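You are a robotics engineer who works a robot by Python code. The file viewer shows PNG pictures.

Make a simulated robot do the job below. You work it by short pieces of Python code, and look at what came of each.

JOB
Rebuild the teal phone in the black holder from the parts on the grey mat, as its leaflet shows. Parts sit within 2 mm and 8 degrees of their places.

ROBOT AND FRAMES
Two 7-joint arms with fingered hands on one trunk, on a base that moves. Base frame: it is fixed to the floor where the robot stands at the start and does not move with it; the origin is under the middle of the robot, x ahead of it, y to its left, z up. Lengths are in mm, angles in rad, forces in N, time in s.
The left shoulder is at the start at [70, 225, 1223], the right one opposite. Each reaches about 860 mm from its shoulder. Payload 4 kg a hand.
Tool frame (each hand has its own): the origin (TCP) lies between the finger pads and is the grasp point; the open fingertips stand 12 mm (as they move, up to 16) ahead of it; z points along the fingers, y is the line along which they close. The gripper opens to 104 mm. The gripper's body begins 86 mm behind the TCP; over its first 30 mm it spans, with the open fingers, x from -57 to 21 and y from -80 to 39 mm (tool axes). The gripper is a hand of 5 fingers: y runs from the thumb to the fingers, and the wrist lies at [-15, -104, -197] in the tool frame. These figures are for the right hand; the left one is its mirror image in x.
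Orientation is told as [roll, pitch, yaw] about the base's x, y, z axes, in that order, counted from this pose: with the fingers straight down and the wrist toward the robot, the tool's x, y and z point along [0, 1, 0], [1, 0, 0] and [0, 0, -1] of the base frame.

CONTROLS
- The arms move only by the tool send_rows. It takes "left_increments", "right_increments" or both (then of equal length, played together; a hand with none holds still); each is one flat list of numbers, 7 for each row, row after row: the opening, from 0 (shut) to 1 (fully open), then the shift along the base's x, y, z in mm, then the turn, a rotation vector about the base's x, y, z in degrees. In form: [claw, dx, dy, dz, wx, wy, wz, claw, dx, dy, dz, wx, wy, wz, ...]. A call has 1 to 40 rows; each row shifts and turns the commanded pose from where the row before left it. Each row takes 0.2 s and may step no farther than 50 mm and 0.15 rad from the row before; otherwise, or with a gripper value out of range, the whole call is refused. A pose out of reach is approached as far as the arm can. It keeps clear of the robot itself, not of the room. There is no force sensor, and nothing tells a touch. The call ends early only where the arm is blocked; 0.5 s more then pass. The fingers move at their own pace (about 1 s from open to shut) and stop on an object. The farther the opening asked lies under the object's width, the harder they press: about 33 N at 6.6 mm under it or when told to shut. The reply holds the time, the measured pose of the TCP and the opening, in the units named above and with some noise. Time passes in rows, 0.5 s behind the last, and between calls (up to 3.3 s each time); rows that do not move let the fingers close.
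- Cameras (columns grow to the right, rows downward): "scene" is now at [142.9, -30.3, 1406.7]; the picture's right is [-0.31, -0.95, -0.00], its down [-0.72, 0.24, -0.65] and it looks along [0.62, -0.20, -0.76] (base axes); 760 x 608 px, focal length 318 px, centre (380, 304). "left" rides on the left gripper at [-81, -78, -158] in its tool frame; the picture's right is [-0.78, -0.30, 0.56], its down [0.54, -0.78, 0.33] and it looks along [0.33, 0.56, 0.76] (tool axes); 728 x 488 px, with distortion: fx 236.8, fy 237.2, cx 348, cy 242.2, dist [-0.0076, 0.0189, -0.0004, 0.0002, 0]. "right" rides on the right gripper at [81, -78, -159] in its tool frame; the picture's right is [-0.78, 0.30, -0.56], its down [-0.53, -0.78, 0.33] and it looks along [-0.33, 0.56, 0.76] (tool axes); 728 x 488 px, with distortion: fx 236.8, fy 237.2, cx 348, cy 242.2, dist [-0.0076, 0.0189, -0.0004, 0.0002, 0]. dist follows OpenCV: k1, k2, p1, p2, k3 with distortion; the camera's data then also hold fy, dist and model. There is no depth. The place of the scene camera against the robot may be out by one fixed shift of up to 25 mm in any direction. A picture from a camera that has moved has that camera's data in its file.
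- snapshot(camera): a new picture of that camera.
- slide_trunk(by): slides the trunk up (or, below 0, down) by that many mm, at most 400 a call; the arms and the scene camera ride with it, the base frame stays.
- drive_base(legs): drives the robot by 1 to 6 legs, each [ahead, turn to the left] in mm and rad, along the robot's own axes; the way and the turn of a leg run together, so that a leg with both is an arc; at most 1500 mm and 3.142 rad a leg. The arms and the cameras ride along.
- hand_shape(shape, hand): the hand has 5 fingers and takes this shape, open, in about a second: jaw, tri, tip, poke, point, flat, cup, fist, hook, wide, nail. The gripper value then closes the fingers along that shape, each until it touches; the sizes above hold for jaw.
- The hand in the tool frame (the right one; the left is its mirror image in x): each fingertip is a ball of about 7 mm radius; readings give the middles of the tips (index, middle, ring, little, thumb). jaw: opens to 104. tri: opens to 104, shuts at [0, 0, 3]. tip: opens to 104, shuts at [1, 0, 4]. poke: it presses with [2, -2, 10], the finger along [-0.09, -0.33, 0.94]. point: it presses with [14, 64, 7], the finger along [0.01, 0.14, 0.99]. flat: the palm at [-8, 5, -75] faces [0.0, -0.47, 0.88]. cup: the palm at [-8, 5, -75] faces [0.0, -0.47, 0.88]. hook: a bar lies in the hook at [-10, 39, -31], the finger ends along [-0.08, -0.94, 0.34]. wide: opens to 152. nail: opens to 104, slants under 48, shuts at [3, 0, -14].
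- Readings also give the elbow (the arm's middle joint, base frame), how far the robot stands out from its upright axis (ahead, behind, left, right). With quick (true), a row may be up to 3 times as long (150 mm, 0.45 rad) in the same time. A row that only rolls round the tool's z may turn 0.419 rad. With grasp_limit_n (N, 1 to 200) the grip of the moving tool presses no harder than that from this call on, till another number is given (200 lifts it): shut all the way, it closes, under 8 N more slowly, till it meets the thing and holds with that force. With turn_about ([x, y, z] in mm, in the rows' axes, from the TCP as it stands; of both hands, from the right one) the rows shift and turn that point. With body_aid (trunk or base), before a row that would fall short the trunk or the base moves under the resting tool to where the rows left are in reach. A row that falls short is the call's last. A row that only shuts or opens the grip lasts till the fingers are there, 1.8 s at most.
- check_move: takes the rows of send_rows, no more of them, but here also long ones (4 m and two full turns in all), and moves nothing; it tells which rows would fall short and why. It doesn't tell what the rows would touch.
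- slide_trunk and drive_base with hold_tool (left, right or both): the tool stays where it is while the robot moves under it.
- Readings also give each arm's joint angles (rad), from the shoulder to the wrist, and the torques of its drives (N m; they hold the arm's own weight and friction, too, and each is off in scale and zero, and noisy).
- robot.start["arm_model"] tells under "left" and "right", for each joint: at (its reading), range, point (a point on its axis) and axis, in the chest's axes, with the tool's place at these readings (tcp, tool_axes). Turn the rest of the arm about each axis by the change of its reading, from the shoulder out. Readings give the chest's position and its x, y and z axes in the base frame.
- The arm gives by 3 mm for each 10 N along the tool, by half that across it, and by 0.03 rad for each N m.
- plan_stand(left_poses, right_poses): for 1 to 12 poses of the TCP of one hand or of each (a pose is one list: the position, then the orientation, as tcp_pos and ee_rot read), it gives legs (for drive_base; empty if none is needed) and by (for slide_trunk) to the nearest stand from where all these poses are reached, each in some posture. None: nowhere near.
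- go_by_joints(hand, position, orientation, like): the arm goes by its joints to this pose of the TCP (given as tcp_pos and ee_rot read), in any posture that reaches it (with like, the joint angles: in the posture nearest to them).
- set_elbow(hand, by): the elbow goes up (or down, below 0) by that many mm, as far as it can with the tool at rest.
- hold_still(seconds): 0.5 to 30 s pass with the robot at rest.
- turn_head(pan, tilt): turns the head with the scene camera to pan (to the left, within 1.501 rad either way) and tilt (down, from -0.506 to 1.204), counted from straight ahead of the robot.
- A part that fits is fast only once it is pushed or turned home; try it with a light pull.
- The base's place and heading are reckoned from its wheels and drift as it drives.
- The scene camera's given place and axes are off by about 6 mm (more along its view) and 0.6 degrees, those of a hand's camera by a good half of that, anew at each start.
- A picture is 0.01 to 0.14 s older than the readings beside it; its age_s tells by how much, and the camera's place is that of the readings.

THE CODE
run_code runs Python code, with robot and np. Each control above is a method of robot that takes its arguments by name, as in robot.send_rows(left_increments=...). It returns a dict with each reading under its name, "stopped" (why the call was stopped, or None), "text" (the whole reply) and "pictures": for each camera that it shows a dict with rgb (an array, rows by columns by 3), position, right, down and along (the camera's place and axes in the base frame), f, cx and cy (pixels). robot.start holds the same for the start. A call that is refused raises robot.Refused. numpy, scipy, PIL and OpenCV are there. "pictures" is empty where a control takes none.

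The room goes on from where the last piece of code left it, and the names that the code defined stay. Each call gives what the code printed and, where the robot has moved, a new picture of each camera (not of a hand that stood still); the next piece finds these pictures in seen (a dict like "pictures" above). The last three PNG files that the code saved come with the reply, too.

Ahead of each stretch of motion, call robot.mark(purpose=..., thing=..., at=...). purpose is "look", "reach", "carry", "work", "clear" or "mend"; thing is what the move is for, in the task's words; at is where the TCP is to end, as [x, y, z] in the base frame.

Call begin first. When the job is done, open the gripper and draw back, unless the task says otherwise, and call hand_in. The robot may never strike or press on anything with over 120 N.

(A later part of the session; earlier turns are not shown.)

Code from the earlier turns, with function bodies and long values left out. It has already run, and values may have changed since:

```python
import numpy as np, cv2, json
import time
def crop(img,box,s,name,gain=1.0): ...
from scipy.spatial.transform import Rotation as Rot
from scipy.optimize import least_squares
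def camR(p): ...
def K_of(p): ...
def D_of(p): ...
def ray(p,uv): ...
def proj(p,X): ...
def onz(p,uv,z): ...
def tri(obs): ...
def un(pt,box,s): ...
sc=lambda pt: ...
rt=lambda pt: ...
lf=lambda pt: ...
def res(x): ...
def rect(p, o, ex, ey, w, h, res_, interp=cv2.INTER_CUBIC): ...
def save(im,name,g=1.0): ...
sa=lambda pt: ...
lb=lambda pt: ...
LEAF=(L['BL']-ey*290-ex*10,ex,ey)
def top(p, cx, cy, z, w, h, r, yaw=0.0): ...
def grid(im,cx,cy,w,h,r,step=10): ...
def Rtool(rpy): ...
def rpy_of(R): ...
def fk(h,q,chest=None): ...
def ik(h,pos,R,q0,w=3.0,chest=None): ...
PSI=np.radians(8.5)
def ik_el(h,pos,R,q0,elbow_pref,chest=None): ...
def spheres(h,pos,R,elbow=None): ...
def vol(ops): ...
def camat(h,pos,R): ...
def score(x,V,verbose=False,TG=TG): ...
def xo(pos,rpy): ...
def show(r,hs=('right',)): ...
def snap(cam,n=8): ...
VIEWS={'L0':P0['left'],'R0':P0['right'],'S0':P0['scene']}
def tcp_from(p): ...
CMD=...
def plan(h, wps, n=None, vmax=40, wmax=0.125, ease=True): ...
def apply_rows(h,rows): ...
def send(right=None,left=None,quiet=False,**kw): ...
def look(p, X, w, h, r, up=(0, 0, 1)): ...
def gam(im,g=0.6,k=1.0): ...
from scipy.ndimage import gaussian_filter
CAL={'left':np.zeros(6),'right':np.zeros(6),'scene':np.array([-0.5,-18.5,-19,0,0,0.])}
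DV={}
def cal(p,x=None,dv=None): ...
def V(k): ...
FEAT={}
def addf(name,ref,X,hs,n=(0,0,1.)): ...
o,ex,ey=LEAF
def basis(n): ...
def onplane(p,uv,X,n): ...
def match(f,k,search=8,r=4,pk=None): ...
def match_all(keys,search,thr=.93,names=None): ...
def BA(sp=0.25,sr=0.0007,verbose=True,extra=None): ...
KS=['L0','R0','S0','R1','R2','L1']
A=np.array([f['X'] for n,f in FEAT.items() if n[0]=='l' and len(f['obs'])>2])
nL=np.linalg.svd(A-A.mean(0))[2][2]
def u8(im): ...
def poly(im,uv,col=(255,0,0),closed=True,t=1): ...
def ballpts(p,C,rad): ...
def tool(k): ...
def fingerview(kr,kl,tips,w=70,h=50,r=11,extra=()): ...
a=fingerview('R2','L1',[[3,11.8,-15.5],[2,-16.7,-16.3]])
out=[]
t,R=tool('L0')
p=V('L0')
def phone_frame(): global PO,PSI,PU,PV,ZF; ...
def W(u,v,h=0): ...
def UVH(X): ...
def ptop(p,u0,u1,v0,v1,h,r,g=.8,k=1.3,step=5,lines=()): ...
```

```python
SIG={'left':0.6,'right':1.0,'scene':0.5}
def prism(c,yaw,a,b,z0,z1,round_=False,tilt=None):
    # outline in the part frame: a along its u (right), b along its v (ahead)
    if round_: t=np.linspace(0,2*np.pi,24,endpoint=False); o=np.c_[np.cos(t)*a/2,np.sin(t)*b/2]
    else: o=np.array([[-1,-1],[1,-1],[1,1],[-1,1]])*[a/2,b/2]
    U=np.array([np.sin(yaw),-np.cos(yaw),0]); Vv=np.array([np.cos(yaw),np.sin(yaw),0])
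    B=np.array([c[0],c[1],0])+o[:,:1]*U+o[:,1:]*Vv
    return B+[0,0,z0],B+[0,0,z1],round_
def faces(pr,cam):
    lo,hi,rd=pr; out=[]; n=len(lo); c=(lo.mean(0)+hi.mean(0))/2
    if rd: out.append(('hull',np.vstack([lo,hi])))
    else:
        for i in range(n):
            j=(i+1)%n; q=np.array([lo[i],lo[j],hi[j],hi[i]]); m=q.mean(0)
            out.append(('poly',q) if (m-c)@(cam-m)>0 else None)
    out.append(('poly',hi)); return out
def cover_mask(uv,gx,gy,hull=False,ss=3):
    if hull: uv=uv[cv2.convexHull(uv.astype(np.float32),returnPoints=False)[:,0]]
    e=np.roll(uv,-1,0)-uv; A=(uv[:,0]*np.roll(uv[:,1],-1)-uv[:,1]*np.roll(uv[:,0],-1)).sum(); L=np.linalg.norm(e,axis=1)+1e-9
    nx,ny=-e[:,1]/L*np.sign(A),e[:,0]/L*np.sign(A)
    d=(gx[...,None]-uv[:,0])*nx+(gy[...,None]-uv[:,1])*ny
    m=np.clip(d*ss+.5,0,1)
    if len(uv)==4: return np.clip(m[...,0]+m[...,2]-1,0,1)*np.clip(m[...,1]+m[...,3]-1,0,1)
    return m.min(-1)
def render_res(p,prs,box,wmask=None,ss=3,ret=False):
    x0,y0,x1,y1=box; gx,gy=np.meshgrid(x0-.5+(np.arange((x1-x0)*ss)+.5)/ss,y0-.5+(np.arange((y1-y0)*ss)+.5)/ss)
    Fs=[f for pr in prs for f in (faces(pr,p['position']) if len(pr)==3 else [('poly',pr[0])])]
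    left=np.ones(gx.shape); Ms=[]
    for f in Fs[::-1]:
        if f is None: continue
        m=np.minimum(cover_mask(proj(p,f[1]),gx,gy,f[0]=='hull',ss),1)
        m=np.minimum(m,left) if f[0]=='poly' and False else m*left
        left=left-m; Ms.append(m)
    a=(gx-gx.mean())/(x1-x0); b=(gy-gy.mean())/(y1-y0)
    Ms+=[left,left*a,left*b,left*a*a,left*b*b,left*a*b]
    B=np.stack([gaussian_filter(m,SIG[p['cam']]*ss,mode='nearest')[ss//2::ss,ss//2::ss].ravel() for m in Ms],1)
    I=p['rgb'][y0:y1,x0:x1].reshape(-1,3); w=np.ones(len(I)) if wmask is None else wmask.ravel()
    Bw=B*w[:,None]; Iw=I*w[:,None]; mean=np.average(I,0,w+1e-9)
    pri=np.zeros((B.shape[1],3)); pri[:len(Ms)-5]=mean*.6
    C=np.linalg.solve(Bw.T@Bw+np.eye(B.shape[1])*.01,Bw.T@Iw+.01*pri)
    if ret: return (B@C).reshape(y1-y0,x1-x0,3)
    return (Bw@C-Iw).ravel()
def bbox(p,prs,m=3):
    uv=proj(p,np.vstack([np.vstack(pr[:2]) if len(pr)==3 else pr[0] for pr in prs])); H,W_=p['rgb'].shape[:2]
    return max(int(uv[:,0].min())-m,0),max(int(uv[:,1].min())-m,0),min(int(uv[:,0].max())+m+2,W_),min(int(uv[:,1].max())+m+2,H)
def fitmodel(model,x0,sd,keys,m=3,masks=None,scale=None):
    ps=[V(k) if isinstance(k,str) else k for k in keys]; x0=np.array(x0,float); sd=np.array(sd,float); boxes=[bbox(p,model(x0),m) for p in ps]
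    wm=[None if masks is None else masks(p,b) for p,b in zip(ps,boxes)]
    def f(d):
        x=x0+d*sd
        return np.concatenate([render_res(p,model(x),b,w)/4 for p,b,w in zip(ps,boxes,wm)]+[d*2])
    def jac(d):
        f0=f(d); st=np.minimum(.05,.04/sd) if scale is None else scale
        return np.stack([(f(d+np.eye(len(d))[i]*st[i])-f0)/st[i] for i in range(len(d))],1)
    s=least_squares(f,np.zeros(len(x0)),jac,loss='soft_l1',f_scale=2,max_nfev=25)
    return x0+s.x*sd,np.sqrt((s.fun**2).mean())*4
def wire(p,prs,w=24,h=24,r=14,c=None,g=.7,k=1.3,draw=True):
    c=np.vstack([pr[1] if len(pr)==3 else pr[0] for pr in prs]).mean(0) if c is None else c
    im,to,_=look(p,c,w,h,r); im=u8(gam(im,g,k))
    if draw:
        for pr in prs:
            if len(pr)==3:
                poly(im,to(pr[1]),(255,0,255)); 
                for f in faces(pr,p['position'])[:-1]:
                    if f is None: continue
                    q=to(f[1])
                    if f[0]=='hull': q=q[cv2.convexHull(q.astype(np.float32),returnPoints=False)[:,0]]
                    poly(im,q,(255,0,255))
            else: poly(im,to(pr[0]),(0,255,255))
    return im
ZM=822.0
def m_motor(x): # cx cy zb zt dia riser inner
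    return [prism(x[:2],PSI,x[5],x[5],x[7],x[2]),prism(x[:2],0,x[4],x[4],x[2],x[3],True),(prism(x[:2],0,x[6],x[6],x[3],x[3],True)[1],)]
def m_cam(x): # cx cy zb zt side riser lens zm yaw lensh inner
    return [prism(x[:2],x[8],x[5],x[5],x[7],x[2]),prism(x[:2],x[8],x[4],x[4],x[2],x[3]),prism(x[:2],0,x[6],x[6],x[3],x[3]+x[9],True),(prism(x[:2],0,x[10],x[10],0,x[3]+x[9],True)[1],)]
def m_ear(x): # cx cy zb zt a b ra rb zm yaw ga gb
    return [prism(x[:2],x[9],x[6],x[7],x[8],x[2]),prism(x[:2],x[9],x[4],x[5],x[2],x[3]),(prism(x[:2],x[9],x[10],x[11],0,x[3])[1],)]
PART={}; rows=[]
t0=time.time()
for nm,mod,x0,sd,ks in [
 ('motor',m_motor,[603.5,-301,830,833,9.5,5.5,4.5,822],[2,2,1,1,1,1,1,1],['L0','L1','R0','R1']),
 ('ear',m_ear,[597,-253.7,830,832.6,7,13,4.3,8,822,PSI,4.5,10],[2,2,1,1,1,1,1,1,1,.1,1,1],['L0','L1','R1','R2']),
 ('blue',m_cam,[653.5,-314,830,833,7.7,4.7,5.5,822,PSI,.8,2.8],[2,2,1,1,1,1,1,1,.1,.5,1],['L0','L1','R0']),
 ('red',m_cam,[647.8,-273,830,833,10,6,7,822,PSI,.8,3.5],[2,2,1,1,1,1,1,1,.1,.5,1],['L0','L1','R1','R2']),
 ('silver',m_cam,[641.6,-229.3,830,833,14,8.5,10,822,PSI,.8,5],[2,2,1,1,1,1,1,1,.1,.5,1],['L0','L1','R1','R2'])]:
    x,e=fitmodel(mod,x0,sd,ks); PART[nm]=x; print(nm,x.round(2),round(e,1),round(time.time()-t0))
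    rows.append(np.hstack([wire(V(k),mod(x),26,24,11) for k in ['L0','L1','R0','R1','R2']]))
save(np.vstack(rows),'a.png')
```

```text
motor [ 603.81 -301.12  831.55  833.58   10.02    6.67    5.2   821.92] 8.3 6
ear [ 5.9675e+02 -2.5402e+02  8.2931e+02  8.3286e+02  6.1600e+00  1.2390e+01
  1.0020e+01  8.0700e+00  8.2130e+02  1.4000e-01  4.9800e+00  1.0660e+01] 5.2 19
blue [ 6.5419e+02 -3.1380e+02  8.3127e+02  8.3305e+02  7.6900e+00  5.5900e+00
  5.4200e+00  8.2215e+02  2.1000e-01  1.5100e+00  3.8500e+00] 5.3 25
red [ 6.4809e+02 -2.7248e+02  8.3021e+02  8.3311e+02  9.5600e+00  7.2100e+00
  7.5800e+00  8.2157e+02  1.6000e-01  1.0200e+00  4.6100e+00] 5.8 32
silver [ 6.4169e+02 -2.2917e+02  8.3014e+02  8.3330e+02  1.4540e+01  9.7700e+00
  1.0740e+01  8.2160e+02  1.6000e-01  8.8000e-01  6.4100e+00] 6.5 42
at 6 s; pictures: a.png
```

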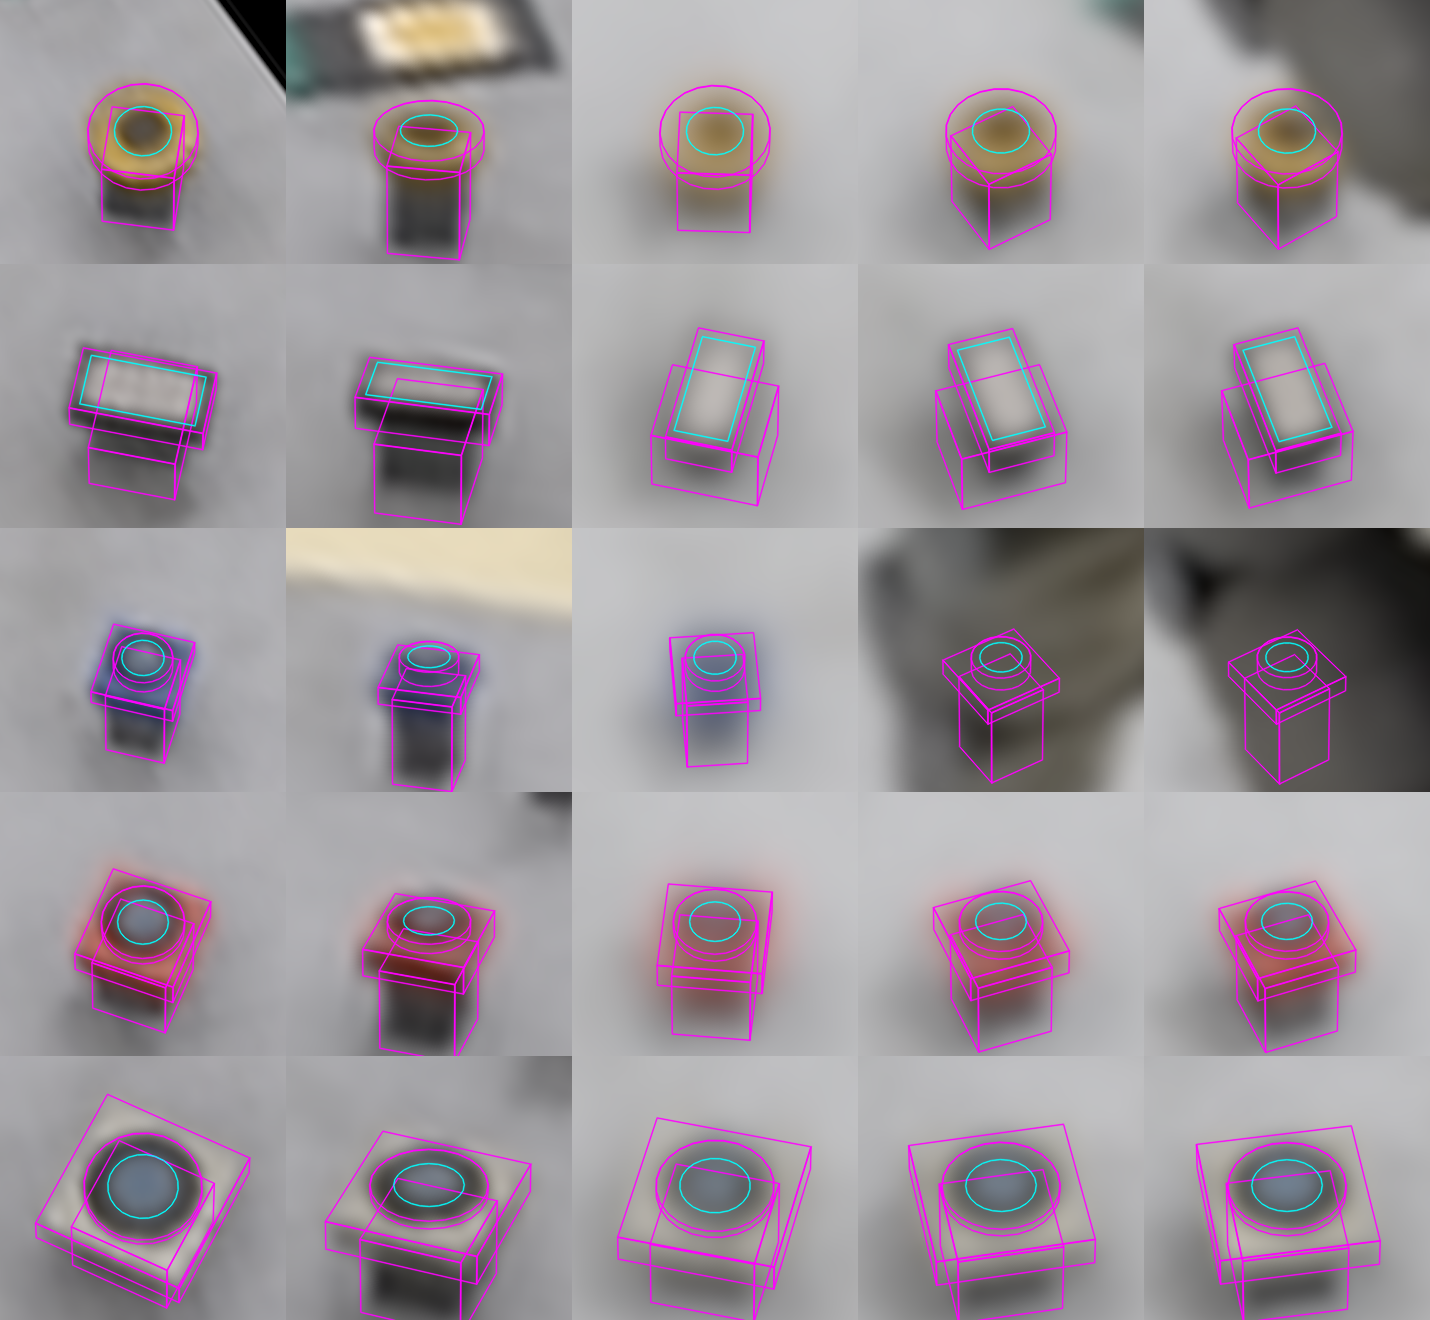

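```python
t,R=tool('R2'); T=[t+R@np.array(x) for x in [[3,11.8,-15.5],[2,-16.7,-16.3]]]; c=np.mean(T,0)
def silfit(p,C,ang0,ang1,r0=6.7):
    # radial edge search round C, returns pixels on the outline
    im,to,back=look(p,C,24,24,12); out=[]
    for a in np.radians(np.linspace(ang0,ang1,25)):
        rr=np.linspace(r0-2.5,r0+2.5,61); q=np.c_[143.5+12*rr*np.cos(a),143.5-12*rr*np.sin(a)].astype(np.float32)
        v=cv2.remap(im,q[None,:,0],q[None,:,1],cv2.INTER_LINEAR)[0]; g=gaussian_filter(np.linalg.norm(np.gradient(v,axis=0),axis=1),2); out.append(back(q[g.argmax()])[0])
    return np.array(out)
for nm,C0,arcs in [('index',T[0]+[1.2,0,-.7],{'R2':(205,250),'L1':(-25,75)}),('thumb',T[1]+[1.2,0,-.7],{'R2':(80,270),'L1':(100,205)})]:
    S_={k:silfit(V(k),C0,*a) for k,a in arcs.items()}
    if nm=='index': S_['R2']=np.vstack([S_['R2'],silfit(V('R2'),C0,-40,10,6)])
    def f(x):
        o=[]
        for k,uv in S_.items():
            p=V(k); d=ray(p,uv); v=x[:3]-p['position']; o+=list(np.linalg.norm(np.cross(d,v),axis=1)-x[3])
        return np.array(o)
    s=least_squares(f,np.r_[C0,6.7],loss='soft_l1',f_scale=.2); print(nm,s.x.round(2),'tool',(R.T@(s.x[:3]-t)).round(2),s.fun.std().round(2))
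def nails(yi,yt,zi,zt,xi=3.0,xt=2.6,w=4.3,L=7):
    return [[[xi-w,yi,zi],[xi+w,yi,zi],[xi+w,yi+L,zi],[xi-w,yi+L,zi]],[[xt-w,yt,zt],[xt+w,yt,zt],[xt+w,yt-L,zt],[xt-w,yt-L,zt]]]
a=fingerview('R2','L1',[[3,11.8,-15.5],[2,-16.7,-16.3]],w=50,h=36,r=15,extra=nails(8.3,-10.2,-7.7,-7.7)); save(a,'a.png')
```

```text
index [ 557.66 -288.72  893.6     6.44] tool [  3.51  13.11 -14.83] 0.36
thumb [ 529.39 -295.65  892.86    7.96] tool [  0.85 -15.88 -14.09] 0.18
at 6 s; pictures: a.png
```

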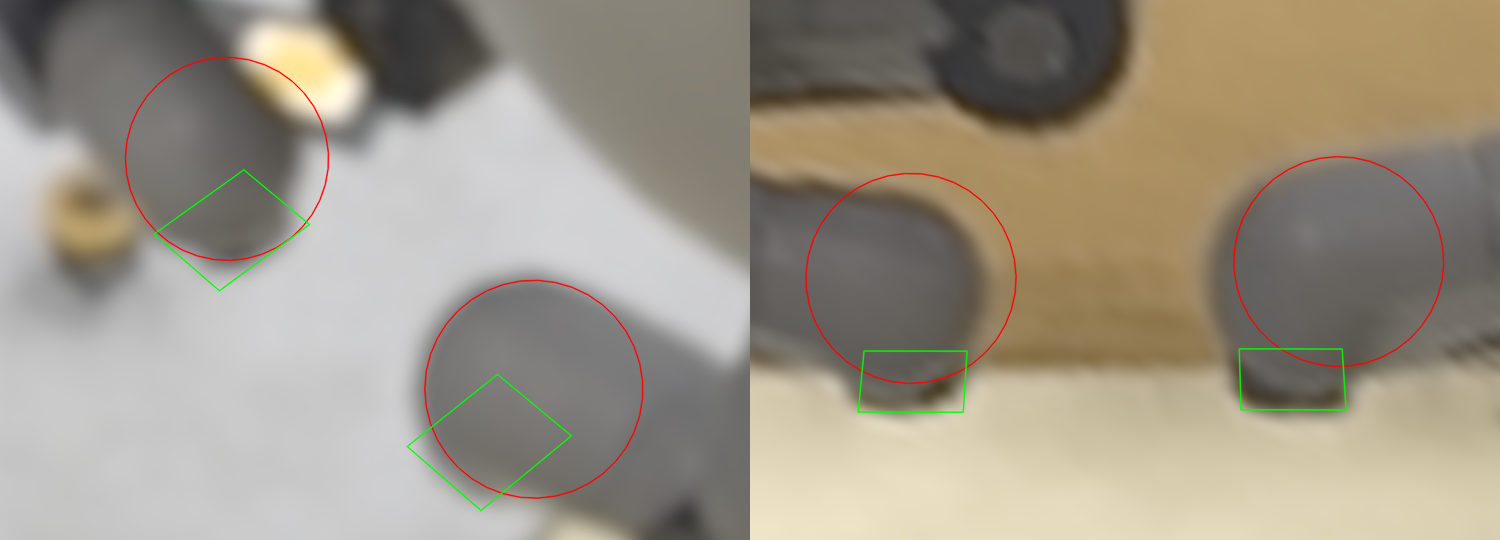

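```python
NV=[2]
def shot(n=10,cams=('right','left')):
    NV[0]+=1; i=NV[0]
    for c in cams:
        k=c[0].upper()+str(i); VIEWS[k]=snap(c,n)
    if 'right' in cams:
        t,R=tcp_from(VIEWS['R%d'%i]); c=CMD['right']; VIEWS['R%d'%i]['cmd']=dict(c)
        OFF['p']=t-c['p']; OFF['R']=R@c['R'].T
        print('shot',i,'tool',t.round(2),rpy_of(R).round(4),'off',OFF['p'].round(2),(Rot.from_matrix(OFF['R']).as_rotvec()*1e3).round(1))
    return i
OFF={'p':tool('R2')[0]-CMD['right']['p'],'R':np.eye(3)}
def Ry(yaw): return Rtool([0,0,yaw])
def cmd_for(X,G,R): return np.array(X,float)-R@np.array(G,float)-OFF['p']
G0=np.array([2.3,-0.7,-7.7])
Rg=Ry(PSI); pg=cmd_for([603.8,-301.1,831.5],G0,Rg); print(pg)
robot.mark(purpose='reach',thing='vibration motor (gold)',at=[float(v) for v in pg.round()])
rows=plan('right',[(pg+[0,0,16],Rg,20/104),(pg,None,None)],vmax=25); print(rows.round(1))
r=send(right=rows)
i=shot()
def nailview(i,g,prs=(),w=44,h=32,r=16,mid=-0.9,zn=-7.7,c=None,draw=True):
    kr,kl='R%d'%i,'L%d'%i; t,R=tool(kr); c=t+R@np.array([2.3,mid,zn-3]) if c is None else c; out=[]
    for k in(kr,kl):
        p=V(k); im=wire(p,prs,w,h,r,c,g=.6,k=1.4,draw=draw); _,to,_=look(p,c,w,h,r)
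        if g is not None:
            for E in nails(mid+g/2,mid-g/2,zn,zn,2.5,2.1,3.8): poly(im,to(t+np.array(E)@R.T),(0,255,0))
        out.append(im)
    return np.hstack(out)
save(nailview(i,r['right_finger_gap'],m_motor(PART['motor'])[1:]),'a.png')
```

```text
[ 604.65988078 -303.13266594  825.02895081]
[[  0.2  14.1  -2.2  -4.6   0.    0.    0.1]
 [  0.2  20.3  -3.1  -8.5   0.    0.    0.2]
 [  0.2  17.3  -2.7 -11.3   0.    0.    0.3]
 [  0.2   7.7  -1.2 -12.2   0.    0.    0.3]
 [  0.2   0.2  -0.  -11.1   0.    0.    0.1]
 [  0.2   0.    0.   -7.2   0.    0.    0. ]]
t 8.1 stopped None
right [603.4, -304.6, 823.7] [0.001, 0.005, 0.165] gap 20.6 tips [[2.9, 16.6, -13.5], [-8.8, -4.0, -45.8], [-24.3, -6.9, -55.3], [-36.2, -7.6, -62.2], [1.6, -18.8, -14.7]] q [0.613, 0.813, -0.752, 1.527, 0.764, -0.948, 0.354] tq [7.45, 6.25, 9.14, 7.16, -0.24, 0.46, 0.07]
  cmd right [ 604.66 -303.13  825.03] [0.     0.     0.1667] 0.192 pics []
shot 3 tool [ 603.55 -303.09  823.29] [0.0028 0.0036 0.1654] off [-1.11  0.04 -1.74] [ 2.1  4.  -1.3]
at 9 s; pictures: scene, right, left, a.png
```

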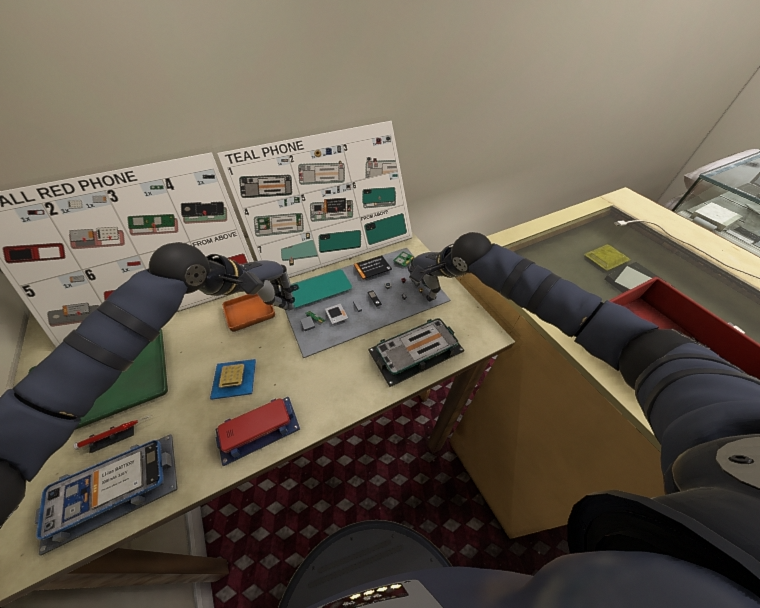

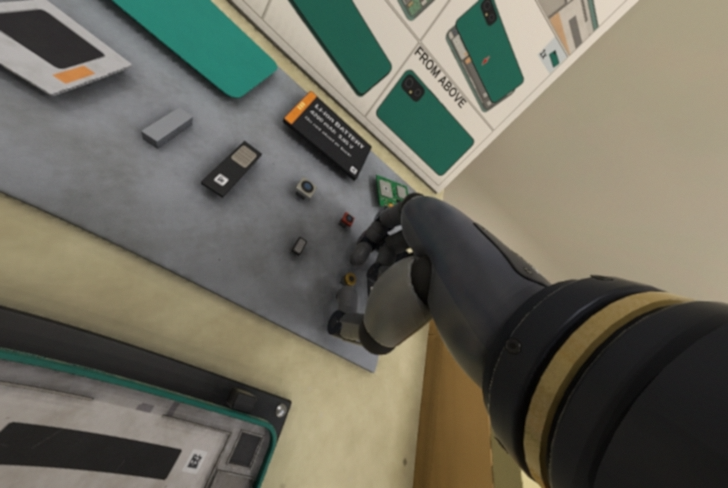

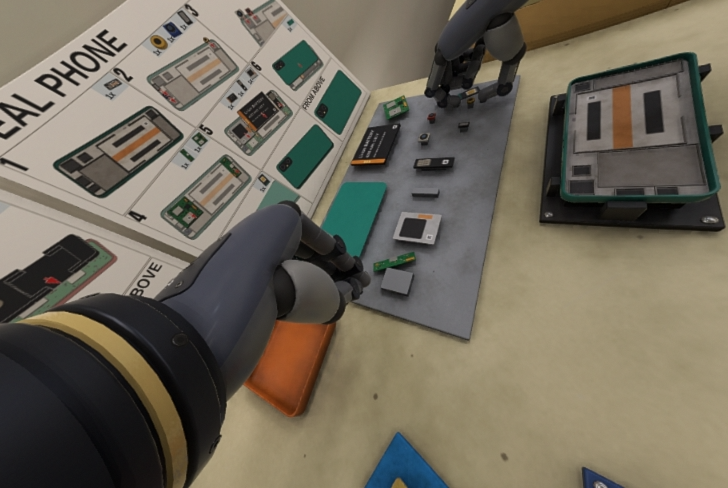

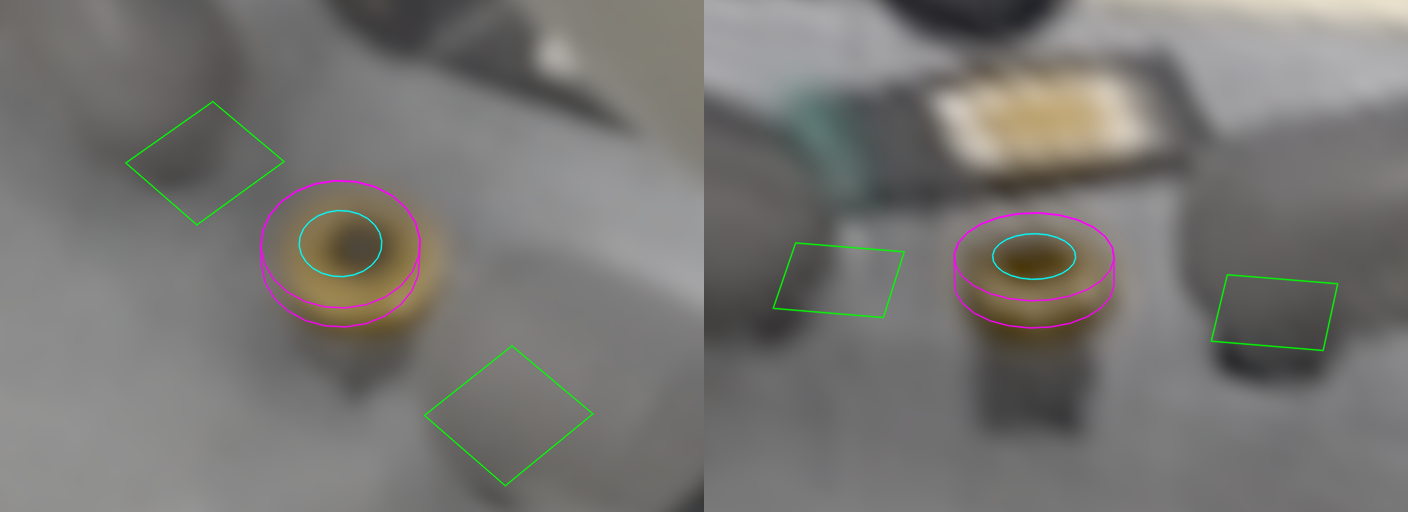

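```python
FEAT['motorC']=dict(ref='L1',X=np.array([603.8,-301.1,833.4]),hs=5,n=np.array([0,0,1.]),obs={},q={},static=False)
del FEAT['motorC']
match_all(['R3','L3'],4,.95); BA()
print(robot.check_move(right_increments=[CMD['right']['g'],0,0,0,0,0,0])['text'])
print(seen['right']['position'],VIEWS['R3']['position'],VIEWS['R3']['possd'])
t,R=tool('R3'); print(t,rpy_of(R))
save(np.vstack([nailview(3,25,m_motor(PART['motor'])[1:],w=50,h=32,r=14,mid=-0.2,zn=-6),fingerview('R3','L3',[[2.9,17.6,-13.5],[1.6,-17.8,-14.7]],w=50,h=36,r=14)]),'a.png')
```

```text
left [-1.13  0.85 -1.86] [-1.  -0.9 -3.4] +- [1.32 1.27 1.35] [1.3 1.6 1.9]
right [ 0.7   4.2  -2.11] [ 0.5 -6.1  1.6] +- [1.49 1.19 1.32] [1.6 1.1 1.7]
scene [ -2.96  -6.26 -11.78] [ -4.3  14.5 -14.1] +- [1.12 1.44 2.4 ] [1.8 2.2 1.9]
L0 30 rms 0.05 dv [-0.13 -0.06 -0.34] [ 0.4  0.9 -0.2] []
L1 32 rms 0.05 dv [0.07 0.02 0.18] [-0.4 -0.1  0.2] []
L3 30 rms 0.04 dv [0.09 0.02 0.16] [-0.4 -0.2  0.2] []
R0 23 rms 0.09 dv [-0.26 -0.01  0.16] [0.5 0.1 0.4] []
R1 27 rms 0.06 dv [-0.13 -0.23 -0.11] [-0.4  0.6  0.5] []
R2 22 rms 0.11 dv [ 0.1  -0.06 -0.14] [-0.3  0.2 -0.5] []
R3 10 rms 0.05 dv [0.26 0.33 0.1 ] [ 0.3 -0.9 -0.4] []
S0 29 rms 0.06 dv [-0. -0. -0.] [-0.1  0.1  0. ] []
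every row is in reach
right fingertips at the last pose, as now bent (base frame): [[621.0, -298.0, 839.0], [602.0, -313.0, 872.0], [602.0, -329.0, 880.0], [603.0, -340.0, 887.0], [587.0, -304.0, 840.0]]
[ 513.9 -236.4  982.8] [ 513.92 -236.38  982.79] [0.04 0.04 0.03]
[ 603.9301555  -302.7546722   823.45015164] [0.00287625 0.00267587 0.16506998]
at 9 s; pictures: scene, a.png
```

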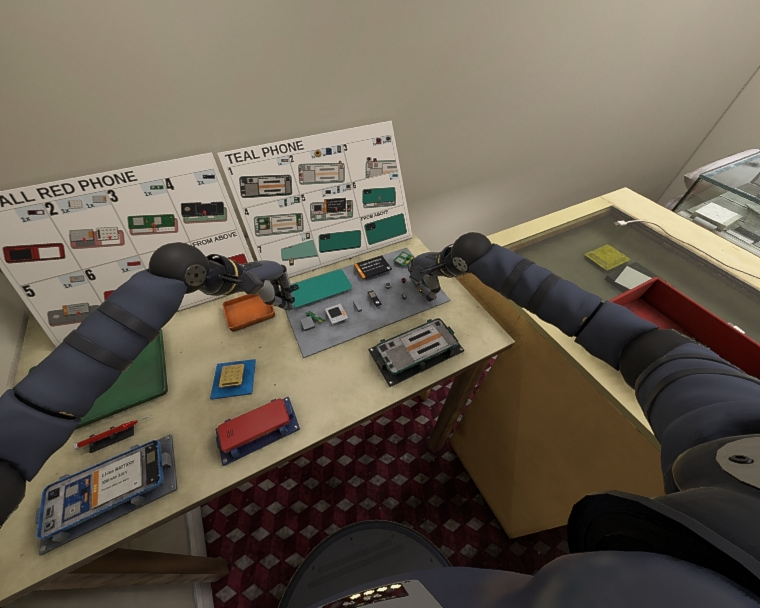

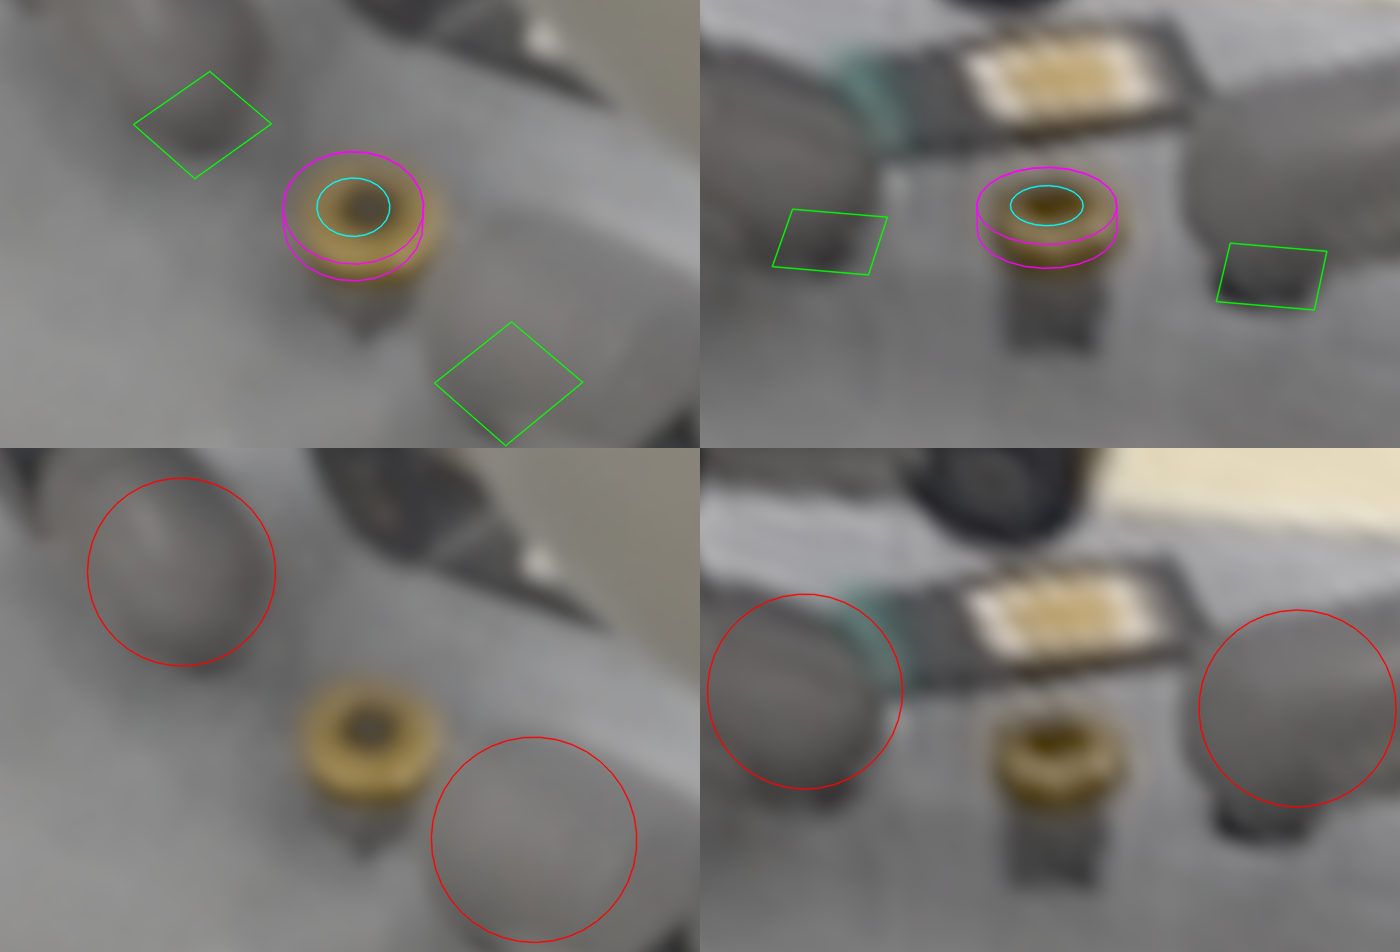

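```python
def addw(name,ref,X,hs,n=(0,0,1.)):
    X=np.array(X,float); FEAT[name]=dict(ref=ref,X=X,hs=hs,n=np.array(n,float),obs={ref:proj(V(ref),X)[0]},q={},static=True)
phone_frame()
addw('red','L0',[648.1,-272.5,833.8],4); addw('mot','L1',[603.8,-301.1,833.4],4.2); addw('pk_motor','R2',W(51,26.2),6.5)
addw('oR','R2',W(36,0),7); addw('pk_red','R2',W(-64,24.4),7)
del FEAT['oR'],FEAT['pk_red'],FEAT['pk_motor'],FEAT['matNL']
FEAT['matNR']['X']=onz(V('L1'),FEAT['matNR']['obs']['L1'],821.5)[0]
KS=['L0','R0','S0','R1','R2','L1','R3','L3']
match_all(KS,4,.94); BA(); phone_frame(); print(PO,np.degrees(PSI))
print({n:(f['X'].round(1).tolist(),len(f['obs'])) for n,f in FEAT.items() if n[0]!='l'})
x=PART['motor'].copy(); x[2]=830.5
PART['motor'],e=fitmodel(m_motor,x,[2,2,.3,1,.5,.5,.5,.5],['L0','L1','R1','R3','L3'],m=2); print(PART['motor'].round(2),e)
t,R=tool('R3'); print('motor in tool',(R.T@(np.r_[PART['motor'][:2],PART['motor'][3]]-t)).round(2))
```

```text
left [-1.07  0.76 -1.8 ] [-1.  -0.8 -3.1] +- [1.31 1.27 1.36] [1.3 1.6 1.9]
right [ 0.72  4.23 -2.07] [ 0.3 -6.1  1.7] +- [1.49 1.19 1.32] [1.6 1.  1.7]
scene [ -2.82  -6.13 -11.59] [ -4.7  14.8 -13.9] +- [1.11 1.41 2.38] [1.8 2.1 1.9]
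L0 29 rms 0.05 dv [-0.12 -0.06 -0.35] [ 0.3  0.8 -0.3] []
L1 33 rms 0.17 dv [0.08 0.02 0.19] [-0.4 -0.1  0.2] [('matNR', [0.9, 0.9])]
L3 31 rms 0.05 dv [0.08 0.02 0.16] [-0.4 -0.2  0.3] []
R0 26 rms 0.09 dv [-0.25 -0.    0.16] [0.6 0.1 0.4] []
R1 28 rms 0.06 dv [-0.13 -0.23 -0.08] [-0.2  0.6  0.4] []
R2 23 rms 0.11 dv [ 0.07 -0.05 -0.18] [-0.4  0.1 -0.5] []
R3 11 rms 0.06 dv [0.27 0.31 0.1 ] [ 0.2 -0.9 -0.3] []
S0 31 rms 0.06 dv [-0. -0. -0.] [-0.1  0.1  0. ] []
[ 457.5274883  -246.65815353  840.83228527] 9.437416002366758
{'pQR': ([481.5, -275.8, 841.1], 5), 's1L': ([470.2, -218.7, 840.8], 6), 's1R': ([478.5, -269.0, 840.8], 6), 's2L': ([436.5, -224.1, 840.9], 6), 's2R': ([444.9, -274.9, 840.9], 6), 'spkQR': ([595.7, -188.4, 832.6], 8), 'spkG': ([622.6, -184.3, 832.2], 4), 'shQR': ([573.9, -81.3, 831.5], 5), 'shB': ([596.6, -88.5, 831.5], 7), 'shO': ([588.8, -105.1, 832.0], 8), 'batQR': ([697.0, -249.7, 834.2], 8), 'batT': ([720.9, -212.2, 834.2], 8), 'batC': ([708.3, -177.0, 834.1], 7), 'main1': ([716.3, -288.3, 832.1], 8), 'main2': ([732.5, -306.4, 832.1], 7), 'isl': ([698.5, -3.1, 830.0], 4), 'sub': ([601.7, -46.6, 824.9], 5), 'matFR': ([768.1, -330.6, 820.3], 7), 'dirt1': ([556.8, -49.3, 822.0], 7), 'silver': ([641.0, -230.0, 833.6], 7), 'earG': ([596.4, -254.3, 832.5], 3), 'matNR': ([560.8, -362.5, 818.7], 3), 'simG': ([613.3, -333.5, 823.4], 4), 'red': ([648.1, -272.5, 833.8], 1), 'mot': ([604.6, -303.0, 832.2], 3)}
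[ 603.2  -301.88  831.3   833.32    9.98    6.61    5.21  821.78] 6.823216536588638
motor in tool [ 1.03 -0.61 -9.86]
at 9 s; pictures: none, as the robot has not moved
```

```python
for n in('matNR','red','mot'): FEAT.pop(n,None)
BA(verbose=False); phone_frame()
def reg(k,search=4,thr=.94,sp=.3,sr=.0008,verbose=True):
    p0=VIEWS[k]; DV.pop(k,None); O=[]
    for n,f in FEAT.items():
        if not f['static'] or len(f['obs'])<2: continue
        m=match(f,k,search)
        if m is not None and m[1]>thr:
            X=onplane(V(f['ref']),f['obs'][f['ref']],f['X'],f['n']); O.append((n,f['X'],m[0])); f['obs'][k]=m[0]
    if not O: print(k,'no features'); return
    X=np.array([o[1] for o in O]); U=np.array([o[2] for o in O])
    def f(d):
        e=(proj(cal(p0,None,d),X)-U)/.12; s=np.sqrt(1+(e**2).sum(1,keepdims=True)/4)
        return np.r_[(e/np.sqrt(s)).ravel(),d[:3]/sp,d[3:]/sr]
    s=least_squares(f,np.zeros(6),x_scale=[1,1,1,.003,.003,.003]); DV[k]=s.x; e=proj(V(k),X)-U
    if verbose: print(k,len(O),'rms',np.sqrt((e**2).mean()).round(2),'dv',s.x[:3].round(2),(s.x[3:]*1e3).round(1),[(o[0],x.round(1).tolist()) for o,x in zip(O,e) if np.abs(x).max()>.5])
def shot(n=10,cams=('right','left')):
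    NV[0]+=1; i=NV[0]
    for c in cams:
        k=c[0].upper()+str(i); VIEWS[k]=snap(c,n); reg(k)
    if 'right' in cams:
        t,R=tool('R%d'%i); c=CMD['right']; VIEWS['R%d'%i]['cmd']=dict(c)
        OFF['p']=t-c['p']; OFF['R']=R@c['R'].T
        print('shot',i,'tool',t.round(2),rpy_of(R).round(4),'off',OFF['p'].round(2),(Rot.from_matrix(OFF['R']).as_rotvec()*1e3).round(1))
    return i
PART['motor'],e=fitmodel(m_motor,PART['motor'],[2,2,.3,1,.5,.5,.5,.5],['L0','L1','R1','R3','L3'],m=2)
t,R=tool('R3'); mt=R.T@(np.r_[PART['motor'][:2],PART['motor'][3]]-t); print(PART['motor'].round(2),mt)
d=R@(mt-np.array([2.2,0.2,-8.8])); print(d)
r=send(right=[[.14,*(d/2),0,0,0],[.10,*(d/2),0,0,0]],grasp_limit_n=5)
i=shot()
save(nailview(i,15.5,m_motor(PART['motor'])[1:],mid=0.2,zn=-7),'a.png')
```

```text
[ 603.32 -301.91  831.37  833.26   10.01    6.58    5.2   821.8 ] [ 0.97734355 -0.49720534 -9.81540932]
[-0.48365356 -1.3230571   1.01372547]
t 10.3 stopped None
right [604.7, -303.2, 826.1] [0.001, 0.005, 0.165] gap 11.5 tips [[3.2, 11.7, -13.1], [-8.8, -4.0, -45.8], [-24.3, -6.9, -55.3], [-36.2, -7.6, -62.2], [2.1, -13.0, -15.0]] q [0.614, 0.817, -0.75, 1.529, 0.768, -0.949, 0.353] tq [8.2, 6.44, 9.01, 6.77, -0.17, 0.39, 0.04]
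  cmd right [ 604.18 -304.46  826.04] [0.     0.     0.1667] 0.1 pics []
R4 10 rms 0.06 dv [-0.59  0.27  0.5 ] [ 0.4 -0.2 -1.2] []
L4 31 rms 0.06 dv [0.06 0.03 0.21] [-0.3 -0.2  0.3] []
shot 4 tool [ 604.06 -304.23  824.75] [0.0025 0.0025 0.1648] off [-0.12  0.23 -1.29] [ 2.   2.9 -1.8]
at 11 s; pictures: scene, right, a.png
```

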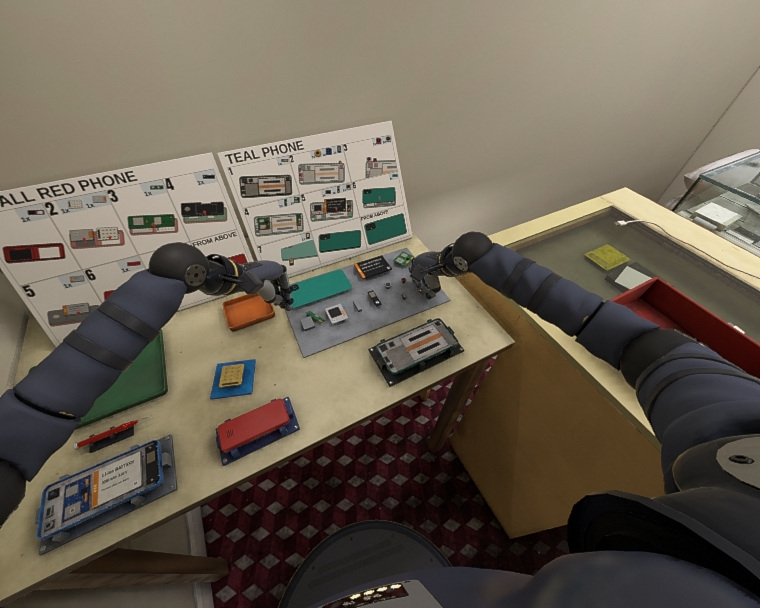

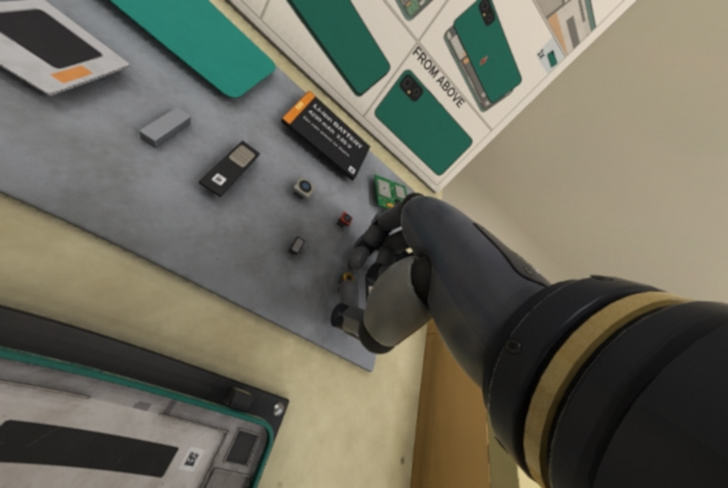

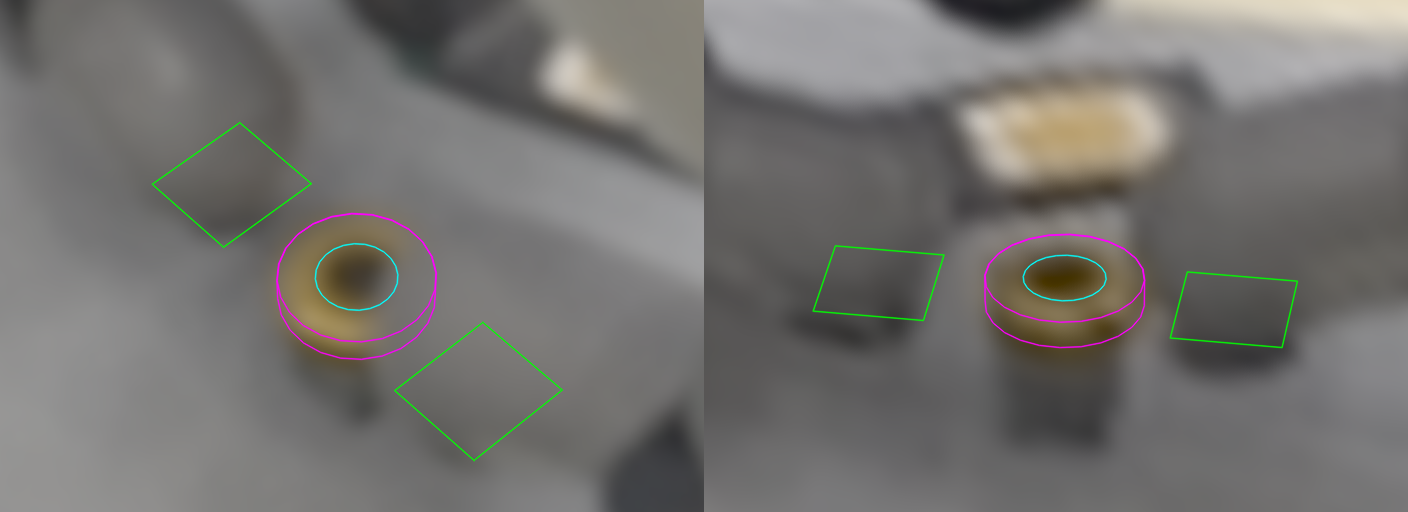

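```python
d=-1.2*PV+np.array([0,0,1.7])
r=send(right=[[.10,*d,0,0,0],[.10,0,0,0,0,0,0],[0,0,0,0,0,0,0]],grasp_limit_n=5)
i=shot()
save(nailview(i,None,m_motor(PART['motor'])[1:],mid=0.2,zn=-5,w=36,h=26,r=20),'a.png')
```

```text
t 12.7 stopped None
right [604.1, -305.0, 826.5] [0.001, 0.005, 0.165] gap 4.6 tips [[3.7, 7.7, -14.7], [-8.9, -3.6, -49.2], [-24.5, -6.7, -57.2], [-35.2, -8.3, -63.4], [2.7, -10.5, -16.5]] q [0.614, 0.82, -0.749, 1.534, 0.768, -0.955, 0.354] tq [7.62, 6.32, 8.8, 6.71, -0.24, 0.51, 0.04]
  cmd right [ 602.99 -304.65  827.74] [0.     0.     0.1667] 0.0 pics []
R5 10 rms 0.08 dv [-0.13  0.4  -0.69] [0.6 0.2 1. ] []
L5 30 rms 0.06 dv [0.07 0.08 0.21] [-0.4 -0.2  0.3] []
shot 5 tool [ 603.33 -303.98  826.49] [0.0021 0.0032 0.1646] off [ 0.33  0.68 -1.25] [ 1.5  3.5 -2. ]
at 13 s; pictures: scene, right, a.png
```

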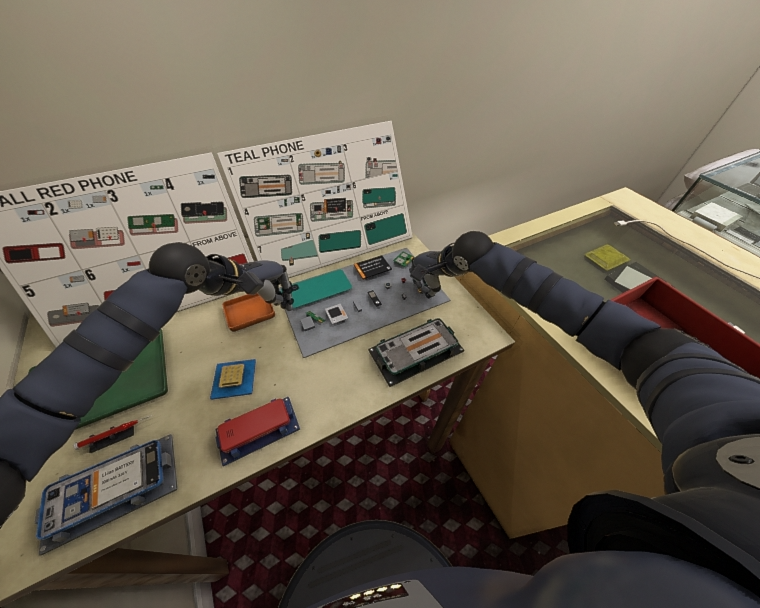

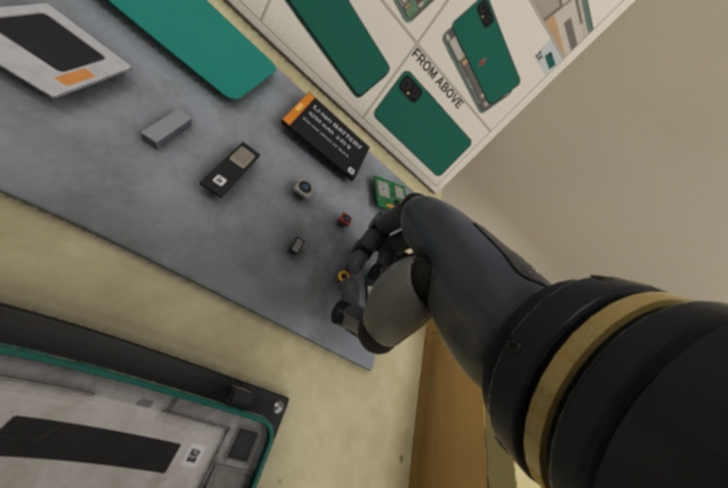

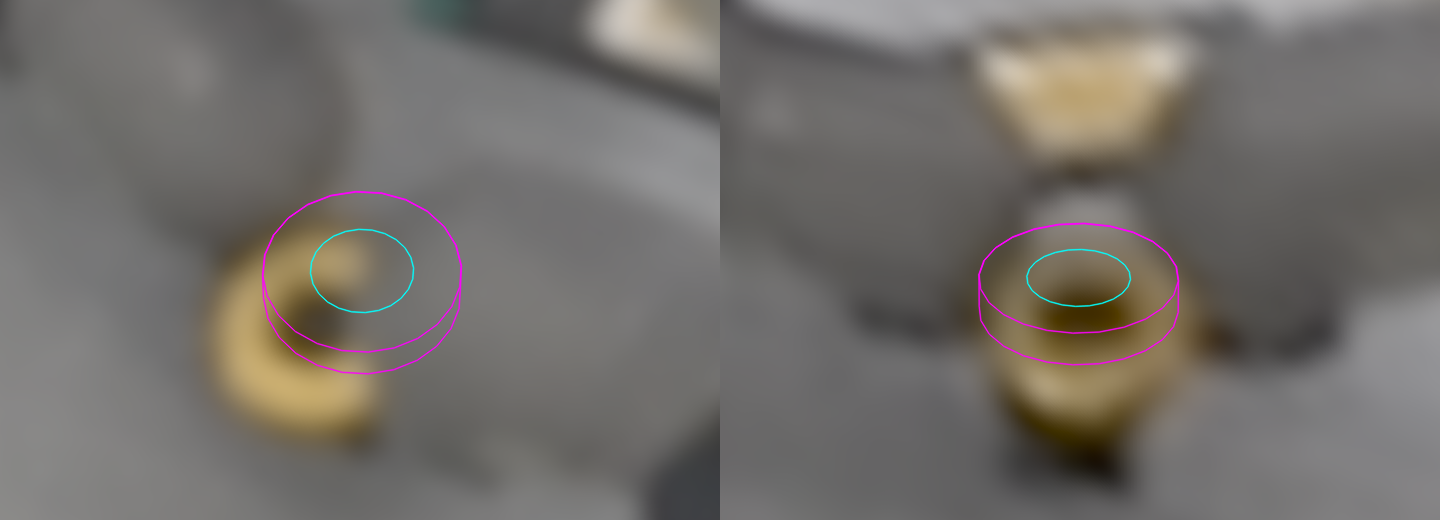

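```python
def xform(prs,c0,dp,rv):
    Q=Rot.from_rotvec(rv).as_matrix(); c0=np.array(c0,float); f=lambda A:(A-c0)@Q.T+c0+dp
    return [(f(pr[0]),f(pr[1]),pr[2]) if len(pr)==3 else (f(pr[0]),) for pr in prs]
xm=PART['motor'].copy(); xm[2]=830.3; base=m_motor(xm)[1:]; c0=np.r_[xm[:2],831.8]
mod=lambda x:xform(base,c0,x[:3],[x[3],x[4],0])
def goldmask(p,b):
    I=p['rgb'][b[1]:b[3],b[0]:b[2]]; g=(I[...,0]-I[...,2])>12
    return cv2.dilate(g.astype(np.uint8),np.ones((3,3),np.uint8)).astype(float)
x,e=fitmodel(mod,[-.5,3.5,0,-.3,0],[2,2,2,.4,.4],['R5','L5'],m=3,masks=goldmask); print(x.round(2),e)
t,R=tool('R5'); print('centre in tool',(R.T@(c0+x[:3]-t)).round(2))
VIEWS['L5']=snap('left',30); VIEWS['R5']=snap('right',30); print(VIEWS['R5']['position'])
print(robot.check_move(right_increments=[0,0,0,0,0,0,0])['text'])
ris=m_motor(xm)[:1]
save(np.vstack([nailview(5,None,ris+mod(x),mid=0.2,zn=-3,w=44,h=30,r=16),nailview(5,None,ris,mid=0.2,zn=-3,w=44,h=30,r=16,draw=False)]),'a.png')
```

```text
[-1.88  3.86  0.6   0.    0.09] 6.609783109887045
centre in tool [ 6.17 -0.91 -5.89]
[ 513.8 -237.5  986.6]
every row is in reach
right fingertips at the last pose, as now bent (base frame): [[610.0, -300.0, 842.0], [601.0, -315.0, 878.0], [600.0, -331.0, 885.0], [601.0, -342.0, 892.0], [592.0, -304.0, 844.0]]
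at 13 s; pictures: scene, a.png
```

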